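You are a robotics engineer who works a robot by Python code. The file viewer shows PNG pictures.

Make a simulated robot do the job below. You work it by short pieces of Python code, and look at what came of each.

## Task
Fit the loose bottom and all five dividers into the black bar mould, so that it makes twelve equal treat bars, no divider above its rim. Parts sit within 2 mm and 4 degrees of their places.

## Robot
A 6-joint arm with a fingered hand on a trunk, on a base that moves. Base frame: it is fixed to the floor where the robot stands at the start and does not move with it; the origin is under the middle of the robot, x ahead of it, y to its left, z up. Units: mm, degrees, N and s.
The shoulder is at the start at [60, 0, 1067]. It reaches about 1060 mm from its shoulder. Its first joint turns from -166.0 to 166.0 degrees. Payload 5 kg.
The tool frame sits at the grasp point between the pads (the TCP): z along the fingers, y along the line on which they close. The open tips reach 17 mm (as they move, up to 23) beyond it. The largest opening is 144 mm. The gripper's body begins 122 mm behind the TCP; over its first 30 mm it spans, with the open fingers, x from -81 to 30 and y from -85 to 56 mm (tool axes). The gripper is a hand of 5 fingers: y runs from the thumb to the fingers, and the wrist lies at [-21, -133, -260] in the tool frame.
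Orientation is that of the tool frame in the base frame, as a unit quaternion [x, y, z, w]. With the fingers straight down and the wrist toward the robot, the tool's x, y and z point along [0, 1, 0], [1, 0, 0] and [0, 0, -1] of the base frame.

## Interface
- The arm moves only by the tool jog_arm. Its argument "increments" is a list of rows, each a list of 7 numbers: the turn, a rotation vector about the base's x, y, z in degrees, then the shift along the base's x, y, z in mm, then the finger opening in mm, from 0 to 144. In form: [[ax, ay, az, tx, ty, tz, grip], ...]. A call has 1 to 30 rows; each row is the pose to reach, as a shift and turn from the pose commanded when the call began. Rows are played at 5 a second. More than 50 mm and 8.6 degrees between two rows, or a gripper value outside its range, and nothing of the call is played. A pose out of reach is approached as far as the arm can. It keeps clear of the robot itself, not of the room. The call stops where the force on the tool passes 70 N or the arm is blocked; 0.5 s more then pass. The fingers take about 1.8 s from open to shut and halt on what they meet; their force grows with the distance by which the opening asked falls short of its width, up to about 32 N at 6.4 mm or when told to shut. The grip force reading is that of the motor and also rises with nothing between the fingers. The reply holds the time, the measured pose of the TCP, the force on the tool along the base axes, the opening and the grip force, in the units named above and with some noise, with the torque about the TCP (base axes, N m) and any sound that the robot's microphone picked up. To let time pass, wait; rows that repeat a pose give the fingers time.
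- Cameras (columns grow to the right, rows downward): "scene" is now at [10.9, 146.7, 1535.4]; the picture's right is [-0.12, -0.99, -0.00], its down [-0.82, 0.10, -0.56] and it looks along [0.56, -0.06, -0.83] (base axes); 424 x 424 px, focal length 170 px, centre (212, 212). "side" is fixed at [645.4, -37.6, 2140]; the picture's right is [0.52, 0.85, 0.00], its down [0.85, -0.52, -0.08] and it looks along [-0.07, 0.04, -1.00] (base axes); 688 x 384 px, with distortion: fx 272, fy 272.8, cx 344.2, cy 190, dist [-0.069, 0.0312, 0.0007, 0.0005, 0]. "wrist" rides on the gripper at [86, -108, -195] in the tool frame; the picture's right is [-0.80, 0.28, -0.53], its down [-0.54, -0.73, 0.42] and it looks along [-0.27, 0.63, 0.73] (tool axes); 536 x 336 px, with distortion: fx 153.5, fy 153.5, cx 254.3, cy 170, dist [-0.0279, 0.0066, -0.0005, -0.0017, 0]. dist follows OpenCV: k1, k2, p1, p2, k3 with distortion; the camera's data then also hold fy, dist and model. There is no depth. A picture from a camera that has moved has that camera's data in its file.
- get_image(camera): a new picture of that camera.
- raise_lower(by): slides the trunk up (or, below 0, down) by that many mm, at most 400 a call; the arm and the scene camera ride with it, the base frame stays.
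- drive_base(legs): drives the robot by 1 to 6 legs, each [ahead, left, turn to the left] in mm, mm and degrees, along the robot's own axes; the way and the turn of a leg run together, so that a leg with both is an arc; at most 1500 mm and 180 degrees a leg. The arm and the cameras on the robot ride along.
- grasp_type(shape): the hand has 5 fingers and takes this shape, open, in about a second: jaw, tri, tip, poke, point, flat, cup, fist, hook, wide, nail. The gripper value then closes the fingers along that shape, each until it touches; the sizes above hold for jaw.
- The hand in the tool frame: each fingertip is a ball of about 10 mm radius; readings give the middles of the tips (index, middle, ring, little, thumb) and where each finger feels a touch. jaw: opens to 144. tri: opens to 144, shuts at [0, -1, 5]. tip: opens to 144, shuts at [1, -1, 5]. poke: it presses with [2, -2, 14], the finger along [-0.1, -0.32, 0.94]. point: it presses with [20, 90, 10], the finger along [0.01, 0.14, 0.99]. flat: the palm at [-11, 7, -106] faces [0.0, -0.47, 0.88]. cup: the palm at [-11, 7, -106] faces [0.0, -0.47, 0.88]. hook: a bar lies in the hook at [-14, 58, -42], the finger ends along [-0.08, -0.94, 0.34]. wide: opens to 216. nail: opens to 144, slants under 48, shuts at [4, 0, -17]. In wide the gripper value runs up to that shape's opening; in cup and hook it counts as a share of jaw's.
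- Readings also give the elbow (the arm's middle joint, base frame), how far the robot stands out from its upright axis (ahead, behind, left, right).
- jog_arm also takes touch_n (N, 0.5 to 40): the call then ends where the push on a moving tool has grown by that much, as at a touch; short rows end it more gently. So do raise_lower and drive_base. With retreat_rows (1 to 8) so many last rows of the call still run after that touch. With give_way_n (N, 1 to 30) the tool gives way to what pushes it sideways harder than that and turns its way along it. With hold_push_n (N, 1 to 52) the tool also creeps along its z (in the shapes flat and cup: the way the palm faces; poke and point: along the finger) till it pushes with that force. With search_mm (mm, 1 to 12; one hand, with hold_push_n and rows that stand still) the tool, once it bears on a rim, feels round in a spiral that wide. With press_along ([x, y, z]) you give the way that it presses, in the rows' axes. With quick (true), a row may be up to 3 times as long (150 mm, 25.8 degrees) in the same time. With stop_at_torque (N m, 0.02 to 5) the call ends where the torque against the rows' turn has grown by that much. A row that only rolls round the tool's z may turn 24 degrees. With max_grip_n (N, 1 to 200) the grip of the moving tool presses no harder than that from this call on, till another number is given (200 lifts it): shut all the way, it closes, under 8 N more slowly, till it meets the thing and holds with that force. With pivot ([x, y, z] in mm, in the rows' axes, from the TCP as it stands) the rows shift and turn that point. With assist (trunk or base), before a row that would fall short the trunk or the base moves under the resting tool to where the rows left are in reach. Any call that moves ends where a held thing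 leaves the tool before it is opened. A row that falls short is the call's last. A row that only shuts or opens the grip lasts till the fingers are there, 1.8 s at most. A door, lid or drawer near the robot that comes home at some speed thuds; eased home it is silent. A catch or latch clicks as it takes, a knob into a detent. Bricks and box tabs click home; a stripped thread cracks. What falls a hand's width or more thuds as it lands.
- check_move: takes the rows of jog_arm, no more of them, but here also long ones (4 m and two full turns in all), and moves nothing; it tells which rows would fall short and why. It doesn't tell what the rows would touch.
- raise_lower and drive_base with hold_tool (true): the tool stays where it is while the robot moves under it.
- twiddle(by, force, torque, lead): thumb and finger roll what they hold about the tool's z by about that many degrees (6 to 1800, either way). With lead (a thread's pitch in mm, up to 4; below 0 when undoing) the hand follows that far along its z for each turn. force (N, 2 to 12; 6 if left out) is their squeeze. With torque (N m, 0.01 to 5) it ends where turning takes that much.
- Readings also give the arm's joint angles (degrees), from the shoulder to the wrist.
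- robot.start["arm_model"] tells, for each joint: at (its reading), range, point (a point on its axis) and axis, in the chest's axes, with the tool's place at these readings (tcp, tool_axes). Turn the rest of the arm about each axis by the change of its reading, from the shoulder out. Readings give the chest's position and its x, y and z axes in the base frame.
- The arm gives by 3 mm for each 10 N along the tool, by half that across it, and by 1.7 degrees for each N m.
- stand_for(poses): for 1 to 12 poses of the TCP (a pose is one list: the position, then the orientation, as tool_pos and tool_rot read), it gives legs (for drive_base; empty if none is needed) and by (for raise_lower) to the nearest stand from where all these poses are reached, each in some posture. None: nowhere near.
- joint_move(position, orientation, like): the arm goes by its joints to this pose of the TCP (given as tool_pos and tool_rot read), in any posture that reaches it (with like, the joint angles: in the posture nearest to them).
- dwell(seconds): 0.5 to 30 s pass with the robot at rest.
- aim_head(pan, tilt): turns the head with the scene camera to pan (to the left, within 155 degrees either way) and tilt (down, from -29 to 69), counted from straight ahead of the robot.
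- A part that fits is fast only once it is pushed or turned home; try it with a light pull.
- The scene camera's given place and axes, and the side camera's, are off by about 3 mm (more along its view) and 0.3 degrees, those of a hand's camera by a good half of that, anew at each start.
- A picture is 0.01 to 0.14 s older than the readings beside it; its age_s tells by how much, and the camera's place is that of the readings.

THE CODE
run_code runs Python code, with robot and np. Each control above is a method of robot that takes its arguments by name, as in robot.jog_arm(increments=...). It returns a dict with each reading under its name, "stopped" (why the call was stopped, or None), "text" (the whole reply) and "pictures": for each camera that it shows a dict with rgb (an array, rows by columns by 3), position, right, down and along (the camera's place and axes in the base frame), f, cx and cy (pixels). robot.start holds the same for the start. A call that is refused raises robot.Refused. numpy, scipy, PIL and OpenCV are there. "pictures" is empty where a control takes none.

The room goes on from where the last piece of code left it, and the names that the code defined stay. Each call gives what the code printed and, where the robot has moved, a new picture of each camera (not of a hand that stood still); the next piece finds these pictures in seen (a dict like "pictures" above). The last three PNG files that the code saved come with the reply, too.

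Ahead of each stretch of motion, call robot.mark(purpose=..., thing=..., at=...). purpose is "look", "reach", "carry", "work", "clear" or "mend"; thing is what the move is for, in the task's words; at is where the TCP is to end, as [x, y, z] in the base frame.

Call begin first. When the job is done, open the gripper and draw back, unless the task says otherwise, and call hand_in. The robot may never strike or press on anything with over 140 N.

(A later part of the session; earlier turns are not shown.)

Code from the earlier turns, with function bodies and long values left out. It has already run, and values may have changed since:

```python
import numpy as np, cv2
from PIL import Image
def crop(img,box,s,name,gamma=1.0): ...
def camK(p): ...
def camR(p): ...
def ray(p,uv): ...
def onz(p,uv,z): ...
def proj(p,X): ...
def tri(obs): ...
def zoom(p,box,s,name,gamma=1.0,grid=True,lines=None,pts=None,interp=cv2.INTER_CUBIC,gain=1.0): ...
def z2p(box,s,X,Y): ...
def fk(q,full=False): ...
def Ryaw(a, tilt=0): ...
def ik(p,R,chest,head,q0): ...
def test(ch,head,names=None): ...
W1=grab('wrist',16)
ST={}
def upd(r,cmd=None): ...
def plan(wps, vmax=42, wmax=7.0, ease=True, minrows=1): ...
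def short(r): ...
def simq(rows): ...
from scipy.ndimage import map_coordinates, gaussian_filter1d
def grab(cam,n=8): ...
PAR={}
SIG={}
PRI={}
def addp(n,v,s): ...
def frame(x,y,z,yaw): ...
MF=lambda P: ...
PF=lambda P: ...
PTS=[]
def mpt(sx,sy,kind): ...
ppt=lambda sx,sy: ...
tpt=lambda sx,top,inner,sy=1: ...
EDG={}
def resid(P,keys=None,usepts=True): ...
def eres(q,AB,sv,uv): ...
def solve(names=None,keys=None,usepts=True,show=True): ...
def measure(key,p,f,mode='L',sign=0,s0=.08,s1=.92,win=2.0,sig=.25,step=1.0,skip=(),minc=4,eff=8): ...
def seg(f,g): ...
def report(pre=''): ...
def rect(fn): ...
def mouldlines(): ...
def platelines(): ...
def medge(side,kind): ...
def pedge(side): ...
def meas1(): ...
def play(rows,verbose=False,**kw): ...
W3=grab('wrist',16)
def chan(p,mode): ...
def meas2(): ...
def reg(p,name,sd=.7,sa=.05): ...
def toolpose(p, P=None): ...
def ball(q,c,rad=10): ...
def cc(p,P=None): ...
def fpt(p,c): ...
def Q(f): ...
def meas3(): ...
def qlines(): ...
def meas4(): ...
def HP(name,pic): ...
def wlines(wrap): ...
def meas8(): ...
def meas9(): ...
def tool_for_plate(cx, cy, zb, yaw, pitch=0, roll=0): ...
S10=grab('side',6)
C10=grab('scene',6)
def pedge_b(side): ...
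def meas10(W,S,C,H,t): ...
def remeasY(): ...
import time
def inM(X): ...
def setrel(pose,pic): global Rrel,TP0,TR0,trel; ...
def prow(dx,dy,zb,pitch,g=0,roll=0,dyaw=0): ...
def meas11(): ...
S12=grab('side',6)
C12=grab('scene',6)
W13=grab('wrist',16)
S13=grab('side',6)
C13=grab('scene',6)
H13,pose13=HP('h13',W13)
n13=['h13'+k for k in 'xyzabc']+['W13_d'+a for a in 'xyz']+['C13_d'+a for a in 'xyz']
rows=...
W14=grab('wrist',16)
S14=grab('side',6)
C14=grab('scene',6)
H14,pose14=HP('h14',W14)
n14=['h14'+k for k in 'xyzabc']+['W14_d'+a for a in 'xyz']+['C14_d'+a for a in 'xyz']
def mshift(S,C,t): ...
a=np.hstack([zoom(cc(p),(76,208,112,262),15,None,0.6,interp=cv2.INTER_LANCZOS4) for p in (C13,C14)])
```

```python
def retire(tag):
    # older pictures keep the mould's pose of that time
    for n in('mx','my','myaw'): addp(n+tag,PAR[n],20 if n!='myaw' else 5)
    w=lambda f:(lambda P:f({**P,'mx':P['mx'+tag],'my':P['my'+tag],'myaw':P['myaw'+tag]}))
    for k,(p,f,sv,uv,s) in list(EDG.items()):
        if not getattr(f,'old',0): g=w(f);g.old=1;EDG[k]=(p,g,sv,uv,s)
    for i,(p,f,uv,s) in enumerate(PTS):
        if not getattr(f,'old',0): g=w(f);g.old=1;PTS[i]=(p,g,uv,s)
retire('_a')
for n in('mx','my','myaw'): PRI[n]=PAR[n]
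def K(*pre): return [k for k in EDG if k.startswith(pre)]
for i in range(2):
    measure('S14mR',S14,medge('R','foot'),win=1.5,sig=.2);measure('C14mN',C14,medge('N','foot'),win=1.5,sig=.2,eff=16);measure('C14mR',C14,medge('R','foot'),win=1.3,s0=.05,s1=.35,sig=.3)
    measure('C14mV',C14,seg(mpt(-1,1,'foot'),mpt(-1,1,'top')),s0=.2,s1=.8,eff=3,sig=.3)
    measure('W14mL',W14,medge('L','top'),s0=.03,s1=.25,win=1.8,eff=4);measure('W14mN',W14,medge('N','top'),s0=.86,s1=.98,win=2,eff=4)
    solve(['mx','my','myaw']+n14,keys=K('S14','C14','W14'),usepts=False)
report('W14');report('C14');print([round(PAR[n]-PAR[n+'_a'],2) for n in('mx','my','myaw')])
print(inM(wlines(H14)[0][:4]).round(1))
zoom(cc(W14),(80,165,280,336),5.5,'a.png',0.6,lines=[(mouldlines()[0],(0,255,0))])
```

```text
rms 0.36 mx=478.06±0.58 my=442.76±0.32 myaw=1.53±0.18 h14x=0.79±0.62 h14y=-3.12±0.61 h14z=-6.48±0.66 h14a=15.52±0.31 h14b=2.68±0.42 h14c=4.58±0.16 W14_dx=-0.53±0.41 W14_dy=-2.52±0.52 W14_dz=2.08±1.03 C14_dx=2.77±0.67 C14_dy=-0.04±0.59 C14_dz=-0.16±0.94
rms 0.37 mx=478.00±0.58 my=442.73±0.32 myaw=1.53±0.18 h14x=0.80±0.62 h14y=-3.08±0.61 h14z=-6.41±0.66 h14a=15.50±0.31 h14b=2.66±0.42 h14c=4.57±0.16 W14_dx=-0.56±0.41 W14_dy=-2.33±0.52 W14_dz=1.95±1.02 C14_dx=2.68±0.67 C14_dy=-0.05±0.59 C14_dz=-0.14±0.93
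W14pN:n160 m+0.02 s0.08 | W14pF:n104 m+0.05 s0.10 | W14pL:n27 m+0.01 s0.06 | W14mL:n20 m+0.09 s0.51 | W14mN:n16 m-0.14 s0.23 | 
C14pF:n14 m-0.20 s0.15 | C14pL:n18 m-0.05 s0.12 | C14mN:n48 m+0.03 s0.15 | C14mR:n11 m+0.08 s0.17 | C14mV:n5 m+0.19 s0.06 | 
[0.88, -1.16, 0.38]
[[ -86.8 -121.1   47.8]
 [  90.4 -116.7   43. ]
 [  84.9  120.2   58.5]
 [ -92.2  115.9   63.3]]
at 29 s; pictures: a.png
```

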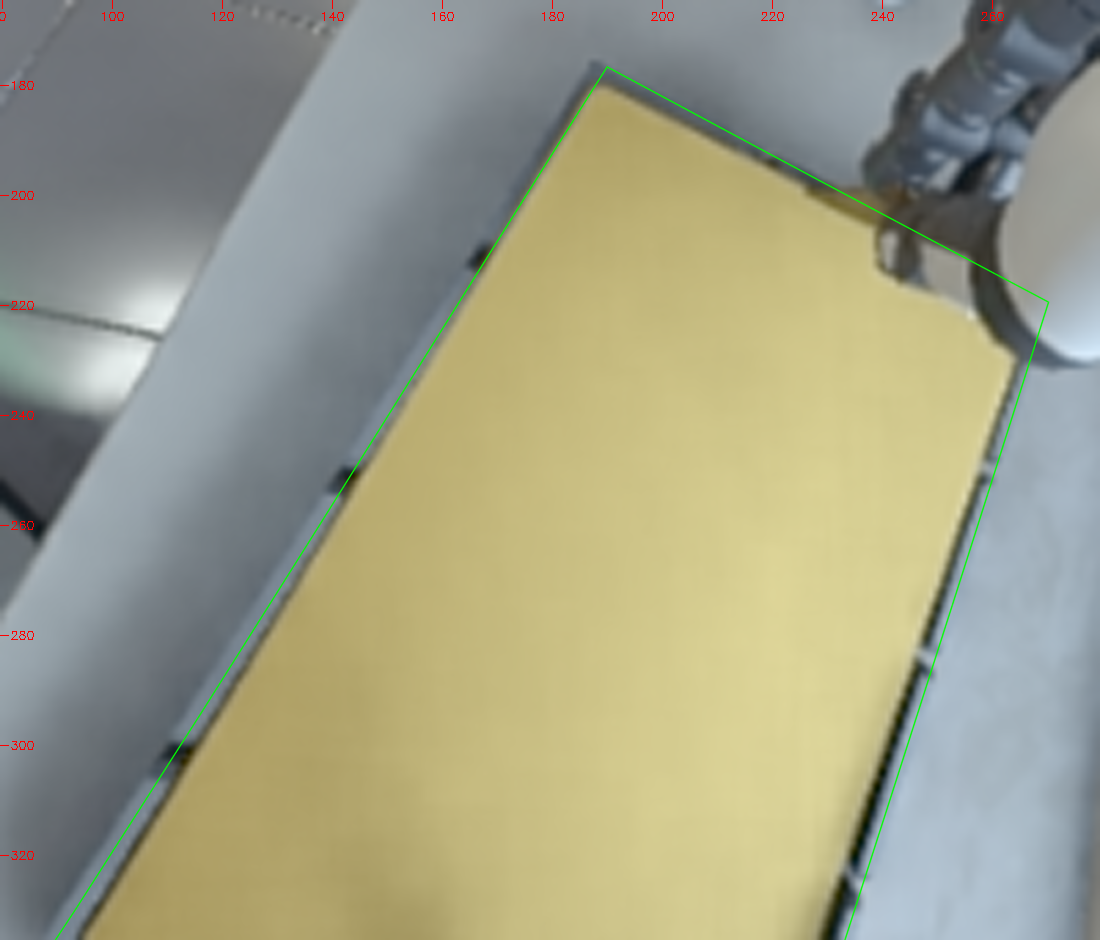

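```python
EDG.pop('W14mN');EDG.pop('W14mL')
for a in 'xyz': PAR['C14_d'+a]=PAR['C13_d'+a]
nn=['mx','my','myaw']+['h14'+k for k in 'xyzabc']+['W14_d'+a for a in 'xyz']
solve(nn,keys=K('S14','C14','W14'),usepts=False)
def prof(p,f,s0,s1,mode='L',w=5):
    q=cc(p);A,B=np.array(f(PAR));sv=np.linspace(s0,s1,30);X=A+np.outer(sv,B-A);u=proj(q,X);t=proj(q,X+(B-A)*1e-3)-u;t/=np.linalg.norm(t,axis=1)[:,None];nr=np.c_[-t[:,1],t[:,0]]
    d=np.arange(-w,w+.01,.5);pp=u[:,None]+d[None,:,None]*nr[:,None]
    I=p['f32'].mean(2) if mode=='L' else p['f32'][...,mode]
    print(np.round(map_coordinates(I,[pp[...,1],pp[...,0]],order=3).mean(0)).astype(int), 'n',nr.mean(0).round(2))
print(np.arange(-5,5.1,.5))
for s0,s1 in[(.33,.45),(.55,.7),(.8,.95)]: prof(W14,medge('N','top'),s0,s1)
prof(W14,medge('L','top'),.05,.2)
for s0,s1 in[(.3,.45),(.55,.7),(.8,.87)]: prof(W14,medge('F','top'),s0,s1)
print(inM(wlines(H14)[0][:4]).round(1))
zoom(cc(W14),(80,165,280,336),5.5,'a.png',0.6,lines=[(mouldlines()[0],(0,255,0))])
```

```text
rms 0.26 mx=475.69±0.24 my=442.71±0.30 myaw=1.78±0.19 h14x=0.42±0.59 h14y=-2.99±0.59 h14z=-6.68±0.66 h14a=15.33±0.31 h14b=3.02±0.41 h14c=4.69±0.16 W14_dx=-0.32±0.37 W14_dy=-1.10±0.57 W14_dz=0.28±0.70
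[-5.  -4.5 -4.  -3.5 -3.  -2.5 -2.  -1.5 -1.  -0.5  0.   0.5  1.   1.5  2.   2.5  3.   3.5  4.   4.5  5. ]
[66 66 65 65 65 64 64 64 66 72 80 85 87 87 88 87 77 62 57 71 93] n [0.85 0.53]
[ 71  70  70  69  69  68  68  68  71  77  83  87  87  85  82  81  88 102 115 121 120] n [0.85 0.53]
[ 71  71  70  70  70  70  69  66  60  53  47  44  46  57  77  98 110 112 111 109 109] n [0.85 0.53]
[ 75  73  72  70  69  68  68  66  62  56  52  48  45  44  55  76  97 107 107 105 104] n [-0.47  0.88]
[133 127 108  75  39  13   6  20  52  91 123 136 139 141 148 153 155 155 155 155 154] n [0.95 0.3 ]
[155 157 160 155 129  84  43  31  53  90 119 129 131 133 137 140 140 140 140 140 140] n [0.95 0.3 ]
[149 150 153 159 161 143 101  62  56  79 103 113 119 126 132 133 133 132 133 133 134] n [0.95 0.3 ]
[[ -84.7 -119.7   47.7]
 [  92.4 -116.    41.8]
 [  87.9  121.    56.5]
 [ -89.2  117.3   62.4]]
at 29 s; pictures: a.png
```

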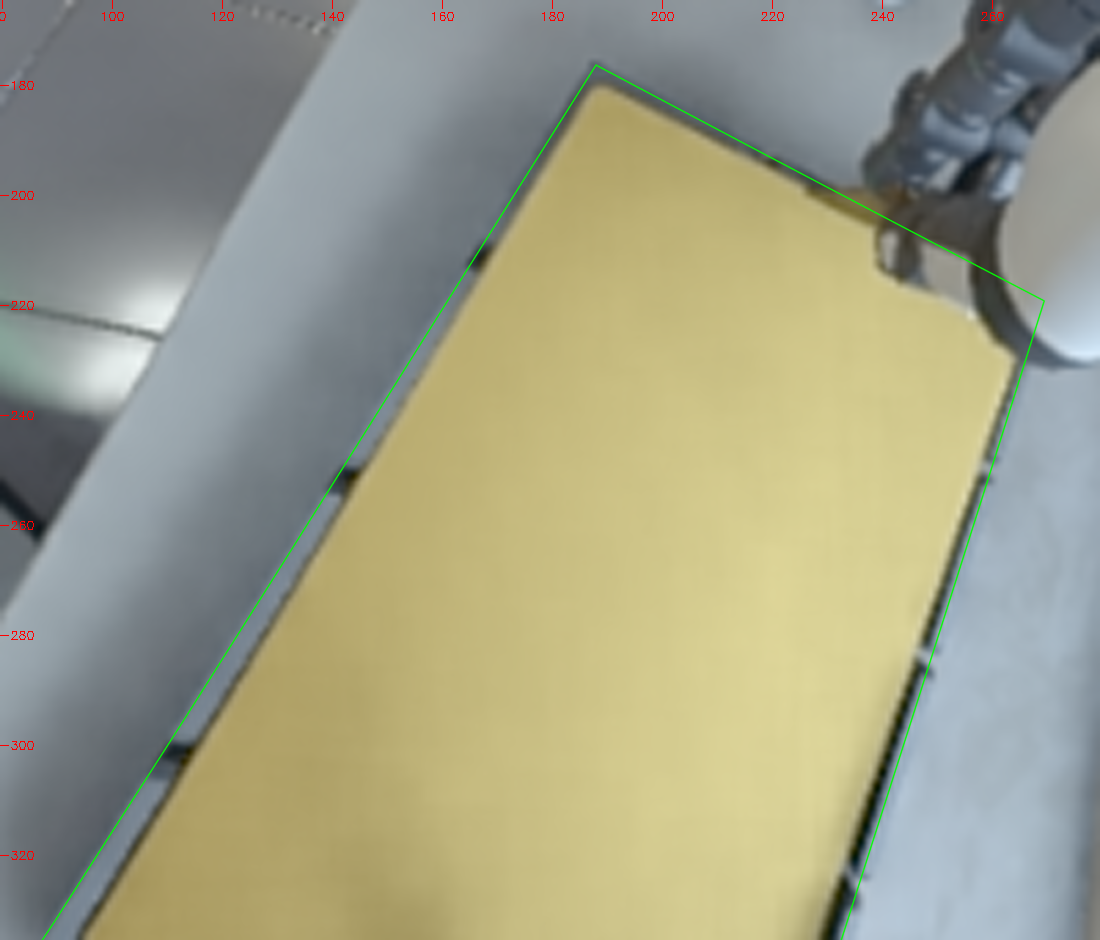

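```python
setrel(pose14,W14)
def prow2(zb,pitch,dy=.3,roll=.8,s=1):
    w=prow(1.6,dy,zb,pitch,roll=roll,dyaw=0); w[2]-=0.9*s; return w
rows=np.array([prow2(50.5,3.5,roll=1.2,s=.3),prow2(50.3,3.5),prow2(47.5,3.5),prow2(44,3.2),prow2(36,2.6),prow2(26,2.0),prow2(16,1.4),prow2(8,.9),prow2(3,.6),prow2(0,.6)]);print(rows.round(2))
r=play(rows,verbose=True,touch_n=8)
W15=grab('wrist',16);reg(W15,'W15',1.1);S15=grab('side',6);C15=grab('scene',6);reg(C15,'C15',1.1,.04)
zoom(cc(W15),(60,120,320,336),4,'a.png',0.7,lines=mouldlines()[:1])
zoom(cc(S15),(360,85,460,175),10,'b.png',0.6)
zoom(cc(C15),(60,180,170,275),10,'c.png',0.6,lines=mouldlines()[:1])
```

```text
[[ -0.02  -0.72  -1.47   1.49  -0.38   0.31   0.  ]
 [ -0.    -1.12  -2.1    0.94  -0.4    0.13   0.  ]
 [ -0.    -1.12  -2.1    0.94  -0.4   -2.67   0.  ]
 [ -0.3   -1.14  -2.1    0.92   0.01  -6.77   0.  ]
 [ -0.9   -1.16  -2.08   0.87   0.82 -15.96   0.  ]
 [ -1.5   -1.19  -2.07   0.83   1.62 -27.17   0.  ]
 [ -2.1   -1.21  -2.05   0.79   2.4  -38.39   0.  ]
 [ -2.6   -1.23  -2.04   0.76   3.04 -47.4    0.  ]
 [ -2.9   -1.24  -2.03   0.74   3.42 -53.02   0.  ]
 [ -2.9   -1.24  -2.03   0.74   3.42 -56.02   0.  ]]
clock: 32.3
tool_pos: [476.3, 561.9, 874.3]
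tool_rot: [0.029, 0.991, -0.128, 0.027]
ft_force: [-1.4, 1.0, 2.5]
torque: [0.2, -0.01, -0.15]
finger_gap: 0.2
gripper_force: 32.1
shape: tri
fingertips: [[14.6, 5.1, 5.7], [-13.3, 8.2, 6.0], [-35.0, -5.9, -92.5], [-52.1, -7.4, -99.2], [-1.9, -11.3, 4.0]]
touch: [[14.8, -0.3, 8.9], [-13.1, 0.8, 8.2], -, -, [0.8, -4.2, 1.5]]
joint angles: [-58.6, 48.8, 0.0, 61.7, -5.0, 56.5, -49.3]
elbow: [271.2, 157.5, 1270.9]
joints allow a turn about the tool's z of: [100.0, -30.0]
trunk travel left (down, up): [-476.0, 114.0]
robot x, y, heading: [59.8, -92.4, 0.2]
stands out: [504.0, 319.0, 744.0, 319.0]
chest position: [60.6, -92.0, 1066.6]
chest axes: [[1.0, 0.0033, -0.0005], [-0.0033, 1.0, -0.0023], [0.0005, 0.0023, 1.0]]
head pan, tilt: [-6.6, 55.8]
at 32 s; pictures: scene, wrist, side, a.png, b.png, c.png
```

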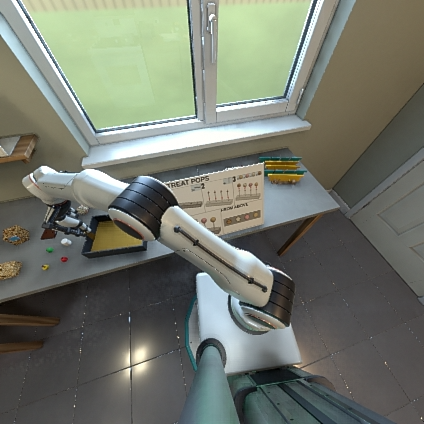

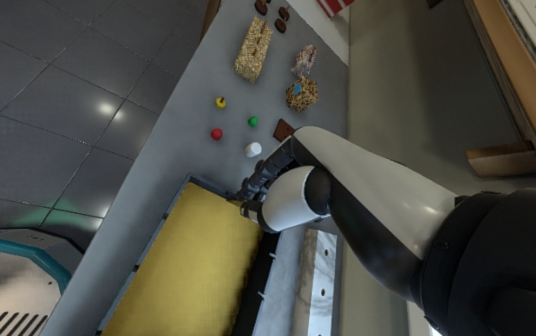

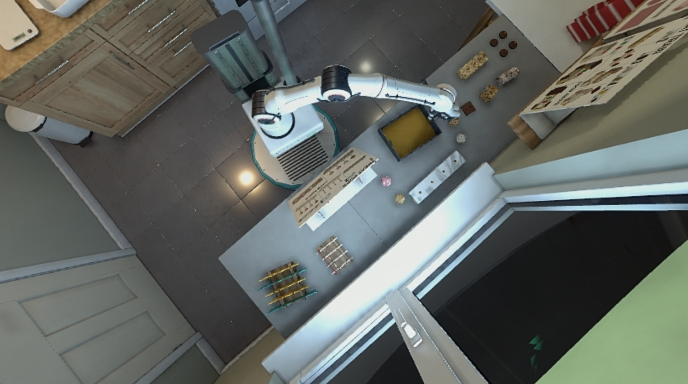

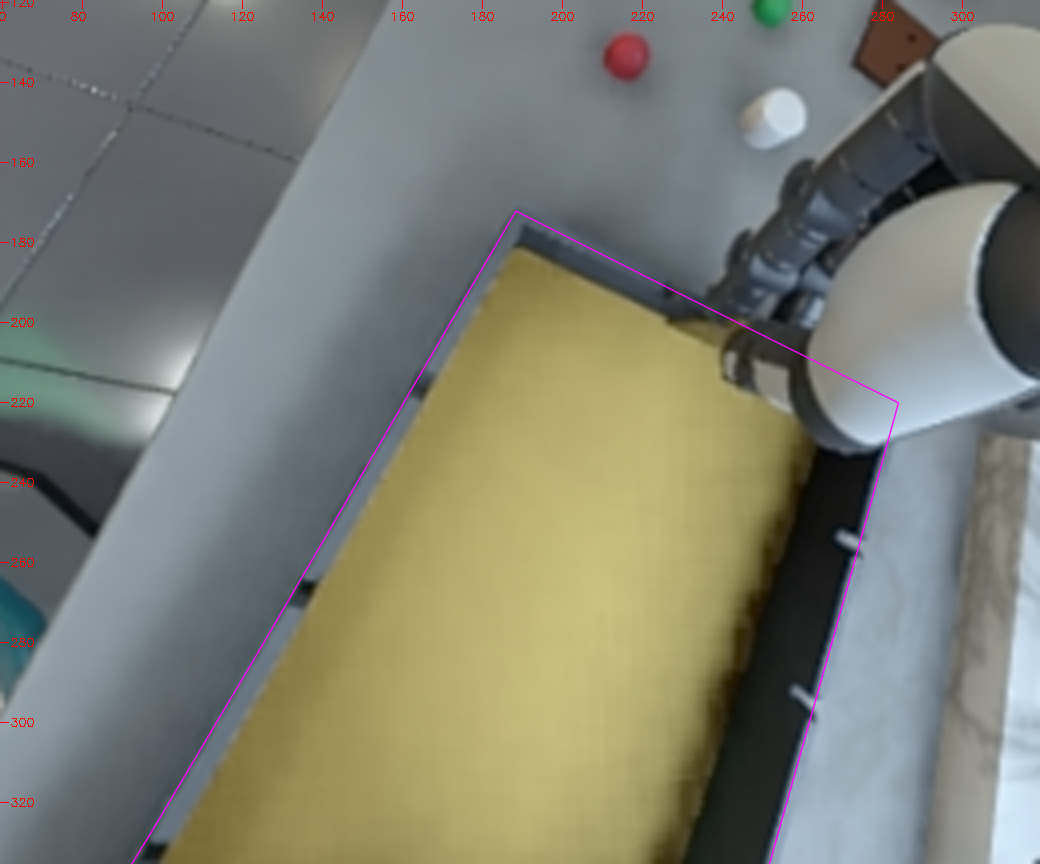

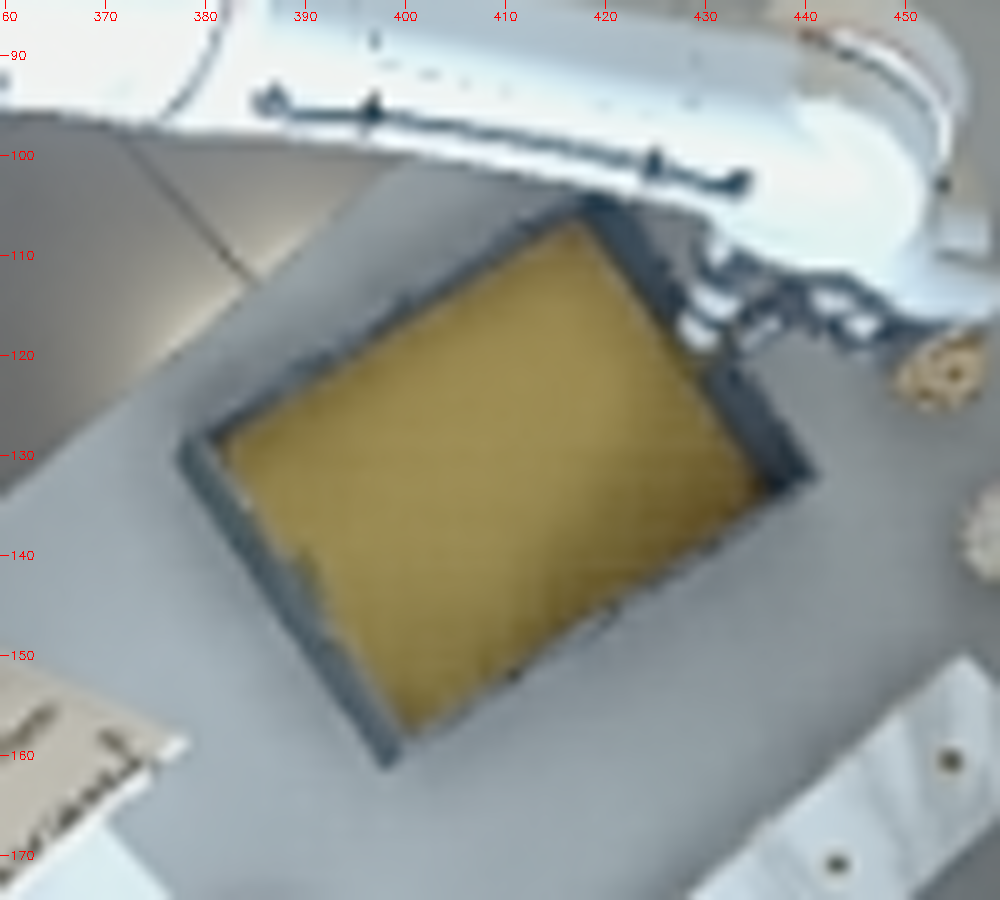

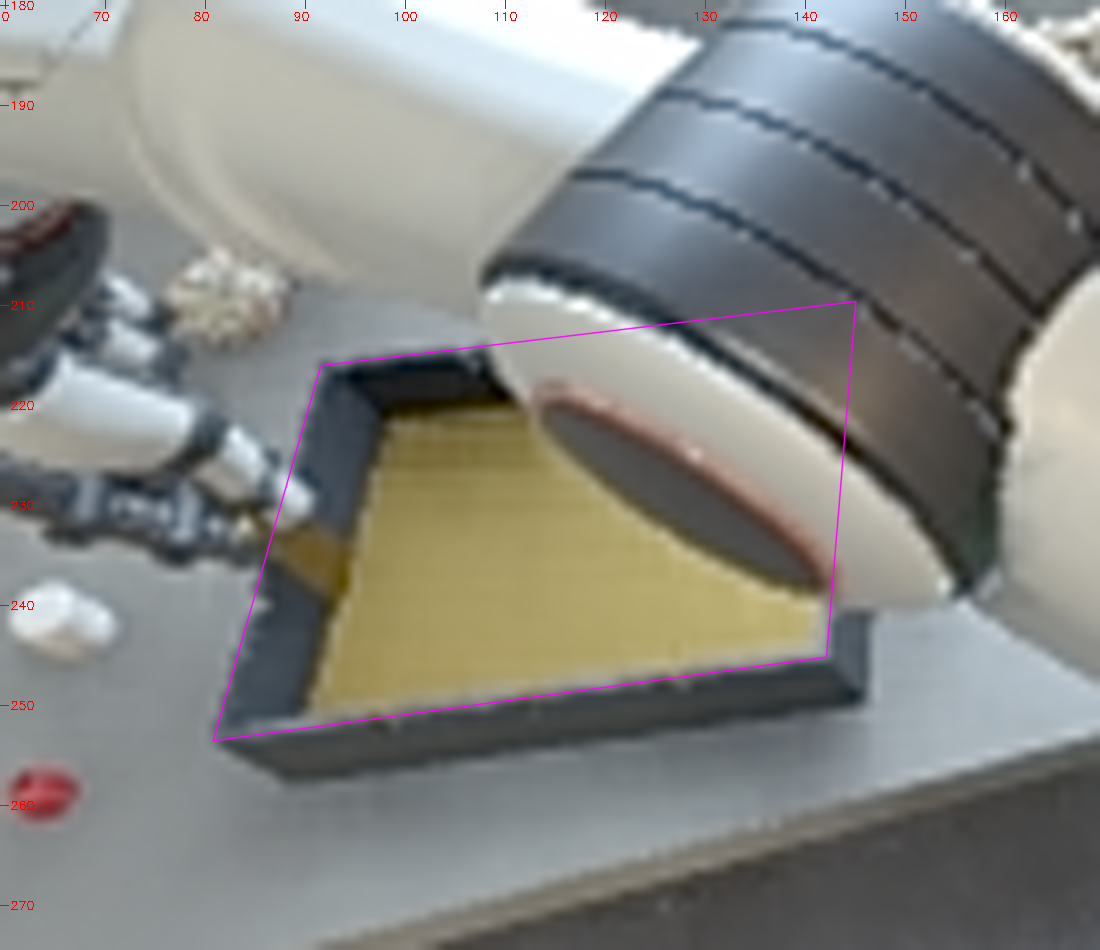

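```python
robot.mark(purpose="clear",thing="loose bottom",at=[478,545,950])
r=play([[0,0,0,0,0,1,22],[0,0,0,0,0,1.5,22],[0,0,0,0,0,2,22],[0,0,0,0,0,3,22]],verbose=True)
```

```text
clock: 33.6
tool_pos: [478.1, 560.7, 876.2]
tool_rot: [0.03, 0.991, -0.128, 0.026]
ft_force: [-0.4, -0.3, 0.3]
torque: [0.0, 0.02, 0.04]
finger_gap: 24.5
gripper_force: 0.0
shape: tri
fingertips: [[13.3, 23.0, 5.1], [-11.9, 22.2, 5.0], [-35.4, -9.6, -83.9], [-53.0, -10.0, -93.6], [-0.4, -21.9, 4.4]]
joint angles: [-58.5, 48.5, 0.0, 62.1, -4.8, 56.4, -49.4]
elbow: [272.9, 154.6, 1272.0]
joints allow a turn about the tool's z of: [100.0, -30.0]
trunk travel left (down, up): [-476.0, 114.0]
robot x, y, heading: [59.9, -92.4, 0.2]
stands out: [505.0, 319.0, 743.0, 319.0]
chest position: [61.0, -91.9, 1066.5]
chest axes: [[1.0, 0.003, -0.0007], [-0.003, 1.0, -0.0024], [0.0007, 0.0024, 1.0]]
head pan, tilt: [-6.6, 55.8]
at 34 s; pictures: scene, wrist, side
```

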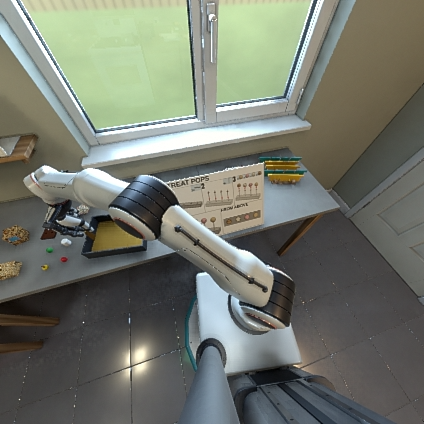

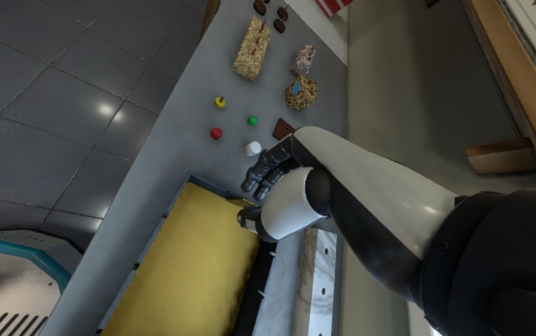

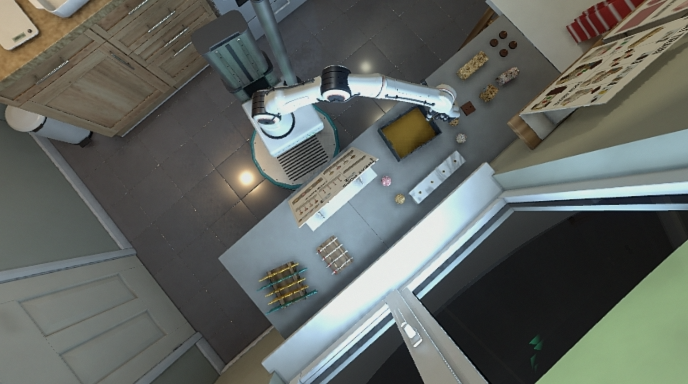

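```python
W16=grab('wrist',16);reg(W16,'W16',1.1)
r=play(plan([(ST['p']+[0,0,30],None,22),((485,505,975),Ryaw(80,8),22)],vmax=35))
W17=grab('wrist',16);reg(W17,'W17',1.1);C17=grab('scene',6);S17=grab('side',6)
zoom(cc(W17),(120,130,300,336),5.5,'a.png',0.6,lines=mouldlines()[:1])
zoom(cc(W16),(80,160,300,336),5,'b.png',0.6)
```

```text
t 35.1 stop: None | pos [484.1, 504.7, 977.1] yaw 80.43 z [-0.0173 -0.1347 -0.9907] | F [0.0, -0.1, 0.1] T [-0.04, 0.0, -0.01] | gap 24.8 gf 0.1
at 35 s; pictures: scene, wrist, side, a.png, b.png
```

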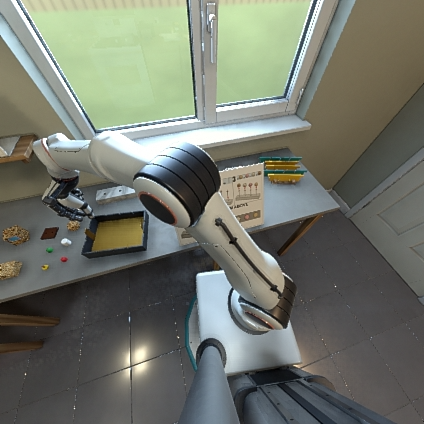

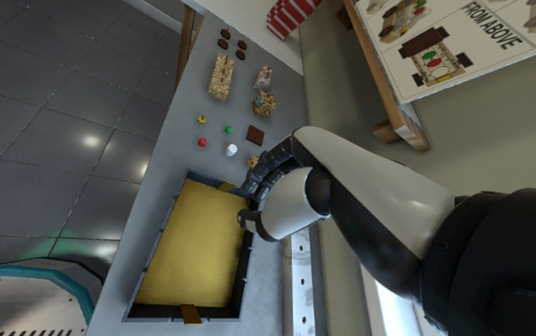

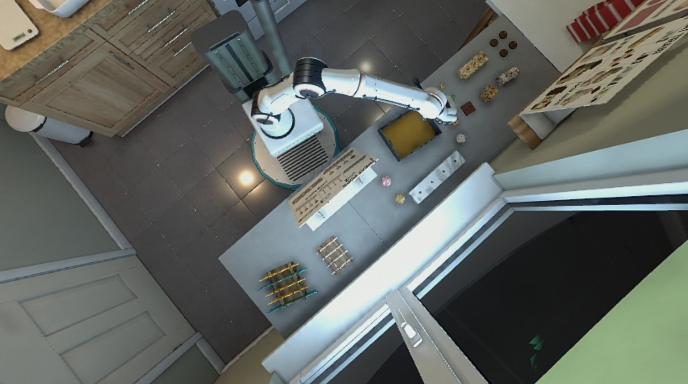

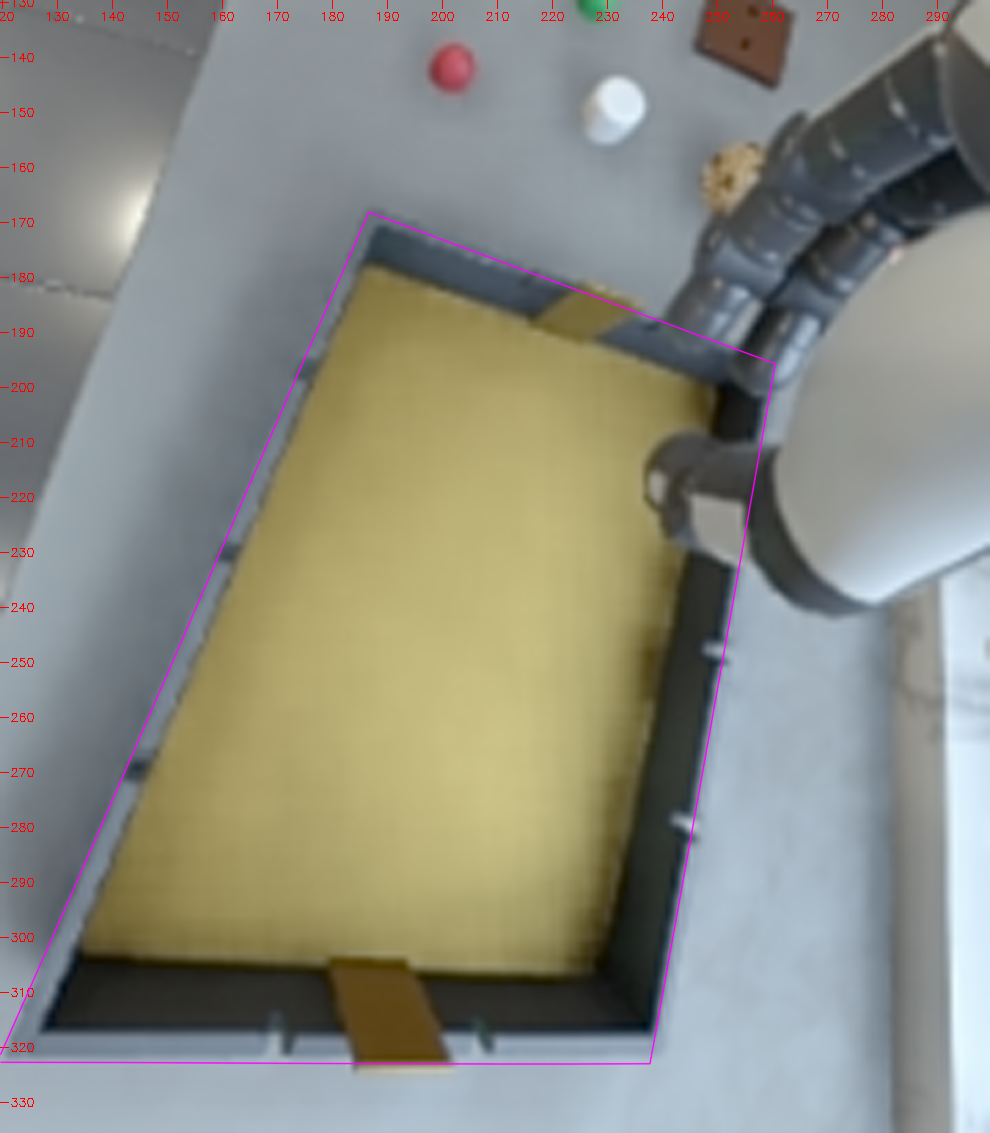

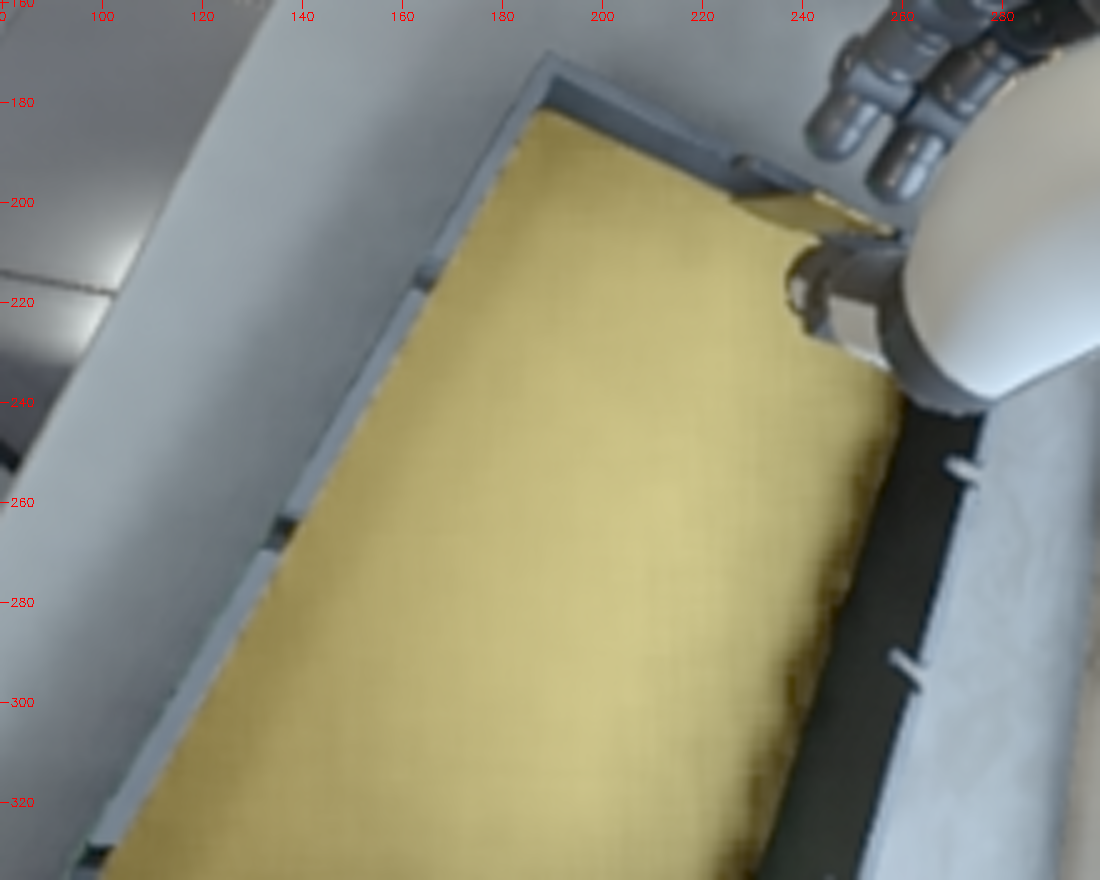

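```python
import re
for k in list(EDG):
    if re.match(r'[WSC](8|9|1[0-4])',k) and not re.match(r'(W[89]m|C1[0-3]m|S1[0-3]m)',k) or k.endswith('top') or re.match(r'[CS]1[0-3]m',k): EDG.pop(k)
PTS[:]=[t for t in PTS if t[0] is W1 or (t[0] is W3)]
for n in list(PAR):
    if re.match(r'(h\d+[xyzabc]$|[WC]1[0-5]_|W7_)',n):
        SIG[n]=None
def free(): return [n for n in PAR if SIG[n] is not None]
PAR.update(mB=94.8,mA=125.2,mt=5,mx=477,my=443.3);PRI['mt']=5
addp('nx',30.5,2);addp('ny',60.7,2);addp('nd',10,3)
def ftop(side):  # plate's top edge inside the mould
    return medge(side,'floor')
_mpt=mpt
def mpt(sx,sy,kind):
    if kind=='floor': return lambda P:MF(P)([sx*(P['mB']-P['mt']-1),sy*(P['mA']-P['mt']-1),P['lh']+P['pt']])
    return _mpt(sx,sy,kind)
NSK=[(.22,.28),(.47,.53),(.72,.78)];SSK=[(.28,.72)]
def meas17():
    measure('W17Fin',W17,medge('F','in'),sign=1,s0=.04,s1=.62,skip=NSK,win=2.5,sig=.2);measure('W17Rin',W17,medge('R','in'),sign=1,skip=SSK,win=2.5,sig=.2,s0=.04,s1=.96)
    measure('W17Nin',W17,medge('N','in'),'B',sign=-1,skip=NSK,s0=.12,win=2.5,sig=.3);measure('W17Lin',W17,medge('L','in'),sign=-1,s0=.04,s1=.28,win=2,minc=2,sig=.3)
    measure('W17Rtop',W17,medge('R','top'),sign=1,skip=SSK,win=2.2,minc=2,sig=.3)
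    measure('W16Fin',W16,medge('F','in'),sign=1,s0=.3,s1=.85,skip=NSK,win=2.5,sig=.2);measure('W16Nin',W16,medge('N','in'),'B',sign=-1,skip=NSK,s0=.28,win=2.5,sig=.3)
    measure('W16Lin',W16,medge('L','in'),sign=-1,s0=.04,s1=.28,win=2,minc=2,sig=.3);measure('W16Ntop',W16,medge('N','top'),sign=1,s0=.28,s1=.7,skip=NSK,win=2,minc=2,sig=.3)
    measure('C17N',C17,medge('N','foot'),win=1.5,sig=.25);measure('C17R',C17,medge('R','foot'),win=1.5,sig=.3,s1=.8);measure('C17Fin',C17,medge('F','in'),win=1.5,sig=.35,s1=.85)
    measure('S17R',S17,medge('R','foot'),win=1.5,sig=.3)
for i in range(2):
    meas17();solve(['mx','my','myaw','mB','mA','mt']+[w+'_d'+a for w in('W16','W17') for a in 'xyz'],keys=K('W16','W17','C17','S17'),usepts=False)
meas17();t0=time.time();solve(free());print(time.time()-t0)
report()
def notchlines():
    L=[];H=PAR['mH'];B=PAR['mB'];A=PAR['mA'];t=PAR['mt']
    for sx in(-1,1):
        for sy in(-1,1): L.append((MF(PAR)([[sx*PAR['nx'],sy*A,H],[sx*PAR['nx'],sy*(A-t),H],[sx*PAR['nx'],sy*(A-t),H-PAR['nd']]]),(255,0,0)))
        for j in(-1,0,1): L.append((MF(PAR)([[sx*B,j*PAR['ny'],H],[sx*(B-t),j*PAR['ny'],H],[sx*(B-t),j*PAR['ny'],H-PAR['nd']]]),(255,0,0)))
    return L
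zoom(cc(W17),(118,235,255,330),8,'a.png',0.6,lines=mouldlines()[:2]+notchlines()+[(rect(lambda a,b:mpt(a,b,'floor'))[0],(0,255,0))])
zoom(cc(W16),(235,240,290,305),16,'b.png',0.6,lines=notchlines())
zoom(cc(W17),(160,300,220,328),17,'c.png',0.6,lines=notchlines())
```

```text
rms 0.34 mx=477.75±0.37 my=443.46±0.44 myaw=2.07±0.06 mB=94.58±0.25 mA=124.14±0.32 mt=4.85±0.12 W16_dx=-1.05±0.37 W16_dy=0.68±0.60 W16_dz=0.90±0.59 W17_dx=0.27±0.39 W17_dy=-1.13±0.43 W17_dz=-0.15±0.77
rms 0.32 mx=477.74±0.37 my=443.46±0.44 myaw=2.10±0.05 mB=94.58±0.25 mA=124.14±0.32 mt=4.85±0.11 W16_dx=-1.06±0.37 W16_dy=0.64±0.60 W16_dz=0.90±0.59 W17_dx=0.27±0.39 W17_dy=-1.18±0.43 W17_dz=-0.11±0.77
rms 0.23 side_t0=0.42±2.74 side_r0=0.04±0.13 side_t1=1.22±2.84 side_r1=-0.05±0.13 side_t2=-0.05±3.07 side_r2=0.13±0.20 scene_t0=0.36±2.27 scene_r0=-0.05±0.16 scene_t1=0.50±2.40 scene_r1=-0.11±0.17 scene_t2=-1.04±2.79 scene_r2=0.08±0.16 wrist_t0=1.21±0.87 wrist_r0=0.36±0.09 wrist_t1=0.17±1.04 wrist_r1=0.00±0.10 wrist_t2=1.13±1.67 wrist_r2=0.10±0.11 pp=-0.57±0.18 z0=799.69±1.60 mx=479.29±1.03 my=442.02±1.41 myaw=2.19±0.13 mB=95.11±0.33 mA=124.56±0.31 mt=4.85±0.11 mH=56.45±1.10 lw=14.55±0.42 lh=3.00±2.00 px=725.34±1.05 py=53.59±1.40 pyaw=12.11±0.14 pB=89.11±0.30 pA=119.00±0.49 pt=2.47±0.87 tw=12.92±0.23 tH=79.73±1.11 tt=3.43±0.47 W2_dx=-0.21±0.66 W2_ax=0.06±0.05 W2_dy=-0.45±0.60 W2_ay=0.01±0.05 W2_dz=-0.21±0.51 W2_az=0.02±0.04 W3_dx=0.82±0.62 W3_ax=0.00±0.04 W3_dy=0.17±0.54 W3_ay=0.01±0.05 W3_dz=-0.21±0.44 W3_az=0.03±0.04 bdx=1.07±1.81 bdy=-1.38±1.45 bda=0.11±0.19 W1_dx=-0.00±1.10 W1_ax=-0.00±0.05 W1_dy=0.00±1.10 W1_ay=-0.00±0.05 W1_dz=-0.00±0.70 W1_az=0.00±0.05 fy=-0.34±1.20 fz=-0.42±1.32 W4_dx=0.56±0.80 W4_ax=-0.04±0.05 W4_dy=0.39±0.70 W4_ay=-0.04±0.05 W4_dz=0.75±0.70 W4_az=-0.02±0.05 W5_dx=-0.47±0.64 W5_ax=-0.02±0.04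 W5_dy=-0.62±0.58 W5_ay=0.04±0.05 W5_dz=-0.54±0.47 W5_az=0.07±0.05 qx=732.09±1.08 qy=27.10±1.42 qyaw=12.49±0.14 W6_dx=-0.94±0.65 W6_ax=0.02±0.04 W6_dy=-0.23±0.57 W6_ay=-0.02±0.05 W6_dz=0.08±0.48 W6_az=-0.09±0.06 W8_dx=-0.02±1.10 W8_ax=0.00±0.05 W8_dy=0.51±0.80 W8_ay=-0.00±0.05 W8_dz=0.13±0.78 W8_az=0.00±0.05 W9_dx=-0.02±1.10 W9_ax=-0.00±0.05 W9_dy=0.57±0.73 W9_ay=-0.00±0.05 W9_dz=0.23±0.79 W9_az=-0.01±0.05 mx_a=480.24±1.00 my_a=443.05±1.46 myaw_a=1.77±0.17 W16_dx=-0.46±0.79 W16_ax=-0.00±0.05 W16_dy=0.66±0.90 W16_ay=-0.00±0.05 W16_dz=0.34±0.76 W16_az=-0.01±0.05 W17_dx=0.56±0.76 W17_ax=0.00±0.05 W17_dy=-0.97±0.82 W17_ay=0.01±0.05 W17_dz=0.05±0.76 W17_az=0.00±0.05 nx=30.50±2.00 ny=60.70±2.00 nd=10.00±3.00
21.668396949768066
C0mNfoot:n39 m-0.01 s0.12 | C0mRfoot:n22 m+0.04 s0.05 | C0mFhole:n30 m-0.05 s0.15 | C0mLhole:n16 m-0.02 s0.19 | C1mNfoot:n41 m-0.06 s0.12 | C1mRfoot:n25 m-0.03 s0.16 | C1mFhole:n32 m+0.03 s0.15 | C1mLhole:n17 m+0.04 s0.16 | C2mNfoot:n42 m-0.01 s0.12 | C2mRfoot:n25 m-0.04 s0.16 | C2mFhole:n32 m+0.04 s0.15 | C2mLhole:n17 m+0.04 s0.18 | W2mRfoot:n52 m+0.02 s0.07 | W2mNhole:n22 m+0.05 s0.06 | W2mLhole:n30 m+0.02 s0.10 | S0mRfoot:n25 m-0.07 s0.08 | S0mNhole:n28 m-0.06 s0.09 | S0mLhole:n20 m+0.05 s0.10 | S0mFhole:n28 m+0.01 s0.10 | S0pN:n40 m+0.08 s0.06 | S0pF:n40 m-0.08 s0.06 | S0pL:n20 m+0.10 s0.12 | S0pR:n20 m-0.01 s0.11 | W2pN:n136 m-0.04 s0.08 | W2pF:n91 m+0.06 s0.07 | W2pL:n35 m+0.02 s0.09 | W2tN:n7 m+0.03 s0.08 | W2tF:n6 m+0.01 s0.06 | W2tT:n6 m-0.07 s0.08 | W3mRfoot:n67 m-0.00 s0.06 | W3mNhole:n23 m-0.00 s0.09 | W3mLhole:n34 m+0.01 s0.09 | W3mvNR:n14 m-0.02 s0.05 | W3pN:n167 m+0.03 s0.09 | W3pF:n98 m+0.00 s0.05 | W3pL:n25 m-0.01 s0.04 | W3tN:n12 m-0.01 s0.06 | W3tF:n3 m-0.06 s0.05 | W4mRfoot:n71 m+0.05 s0.07 | W4mLhole:n33 m-0.09 s0.08 | W4mvNR:n16 m+0.03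 s0.14 | W5mRfoot:n65 m+0.02 s0.06 | W5mLhole:n31 m+0.03 s0.09 | W5mvNR:n14 m-0.09 s0.07 | W5pN:n173 m+0.05 s0.08 | W5pF:n99 m+0.01 s0.05 | W5pL:n26 m-0.06 s0.06 | W5tN:n12 m-0.08 s0.11 | W5tT:n3 m+0.17 s0.19 | S5pR:n20 m+0.02 s0.05 | S5pN:n9 m+0.05 s0.01 | W6mRfoot:n69 m-0.01 s0.07 | W6mLhole:n32 m-0.02 s0.06 | W6mvNR:n16 m+0.08 s0.14 | W6pN:n203 m-0.01 s0.11 | W6pF:n107 m-0.01 s0.07 | W6pL:n28 m+0.04 s0.05 | W6tN:n17 m+0.03 s0.07 | W6tF:n8 m-0.04 s0.10 | W6tT:n11 m+0.02 s0.36 | W8mRfoot:n64 m-0.02 s0.08 | W8mLhole:n31 m+0.04 s0.06 | W9mRfoot:n69 m+0.00 s0.09 | W9mLhole:n35 m-0.01 s0.08 | W17Fin:n62 m+0.01 s0.14 | W17Rin:n54 m-0.03 s0.10 | W17Nin:n96 m+0.04 s0.21 | W17Lin:n20 m+0.04 s0.19 | W17Rtop:n48 m+0.05 s0.10 | W16Fin:n74 m+0.02 s0.22 | W16Nin:n126 m-0.24 s0.61 | W16Lin:n29 m+0.00 s0.13 | W16Ntop:n101 m-0.00 s0.15 | C17N:n48 m+0.04 s0.13 | C17R:n25 m+0.03 s0.17 | C17Fin:n40 m-0.03 s0.18 | S17R:n31 m-0.06 s0.09 |
at 35 s; pictures: a.png, b.png, c.png
```

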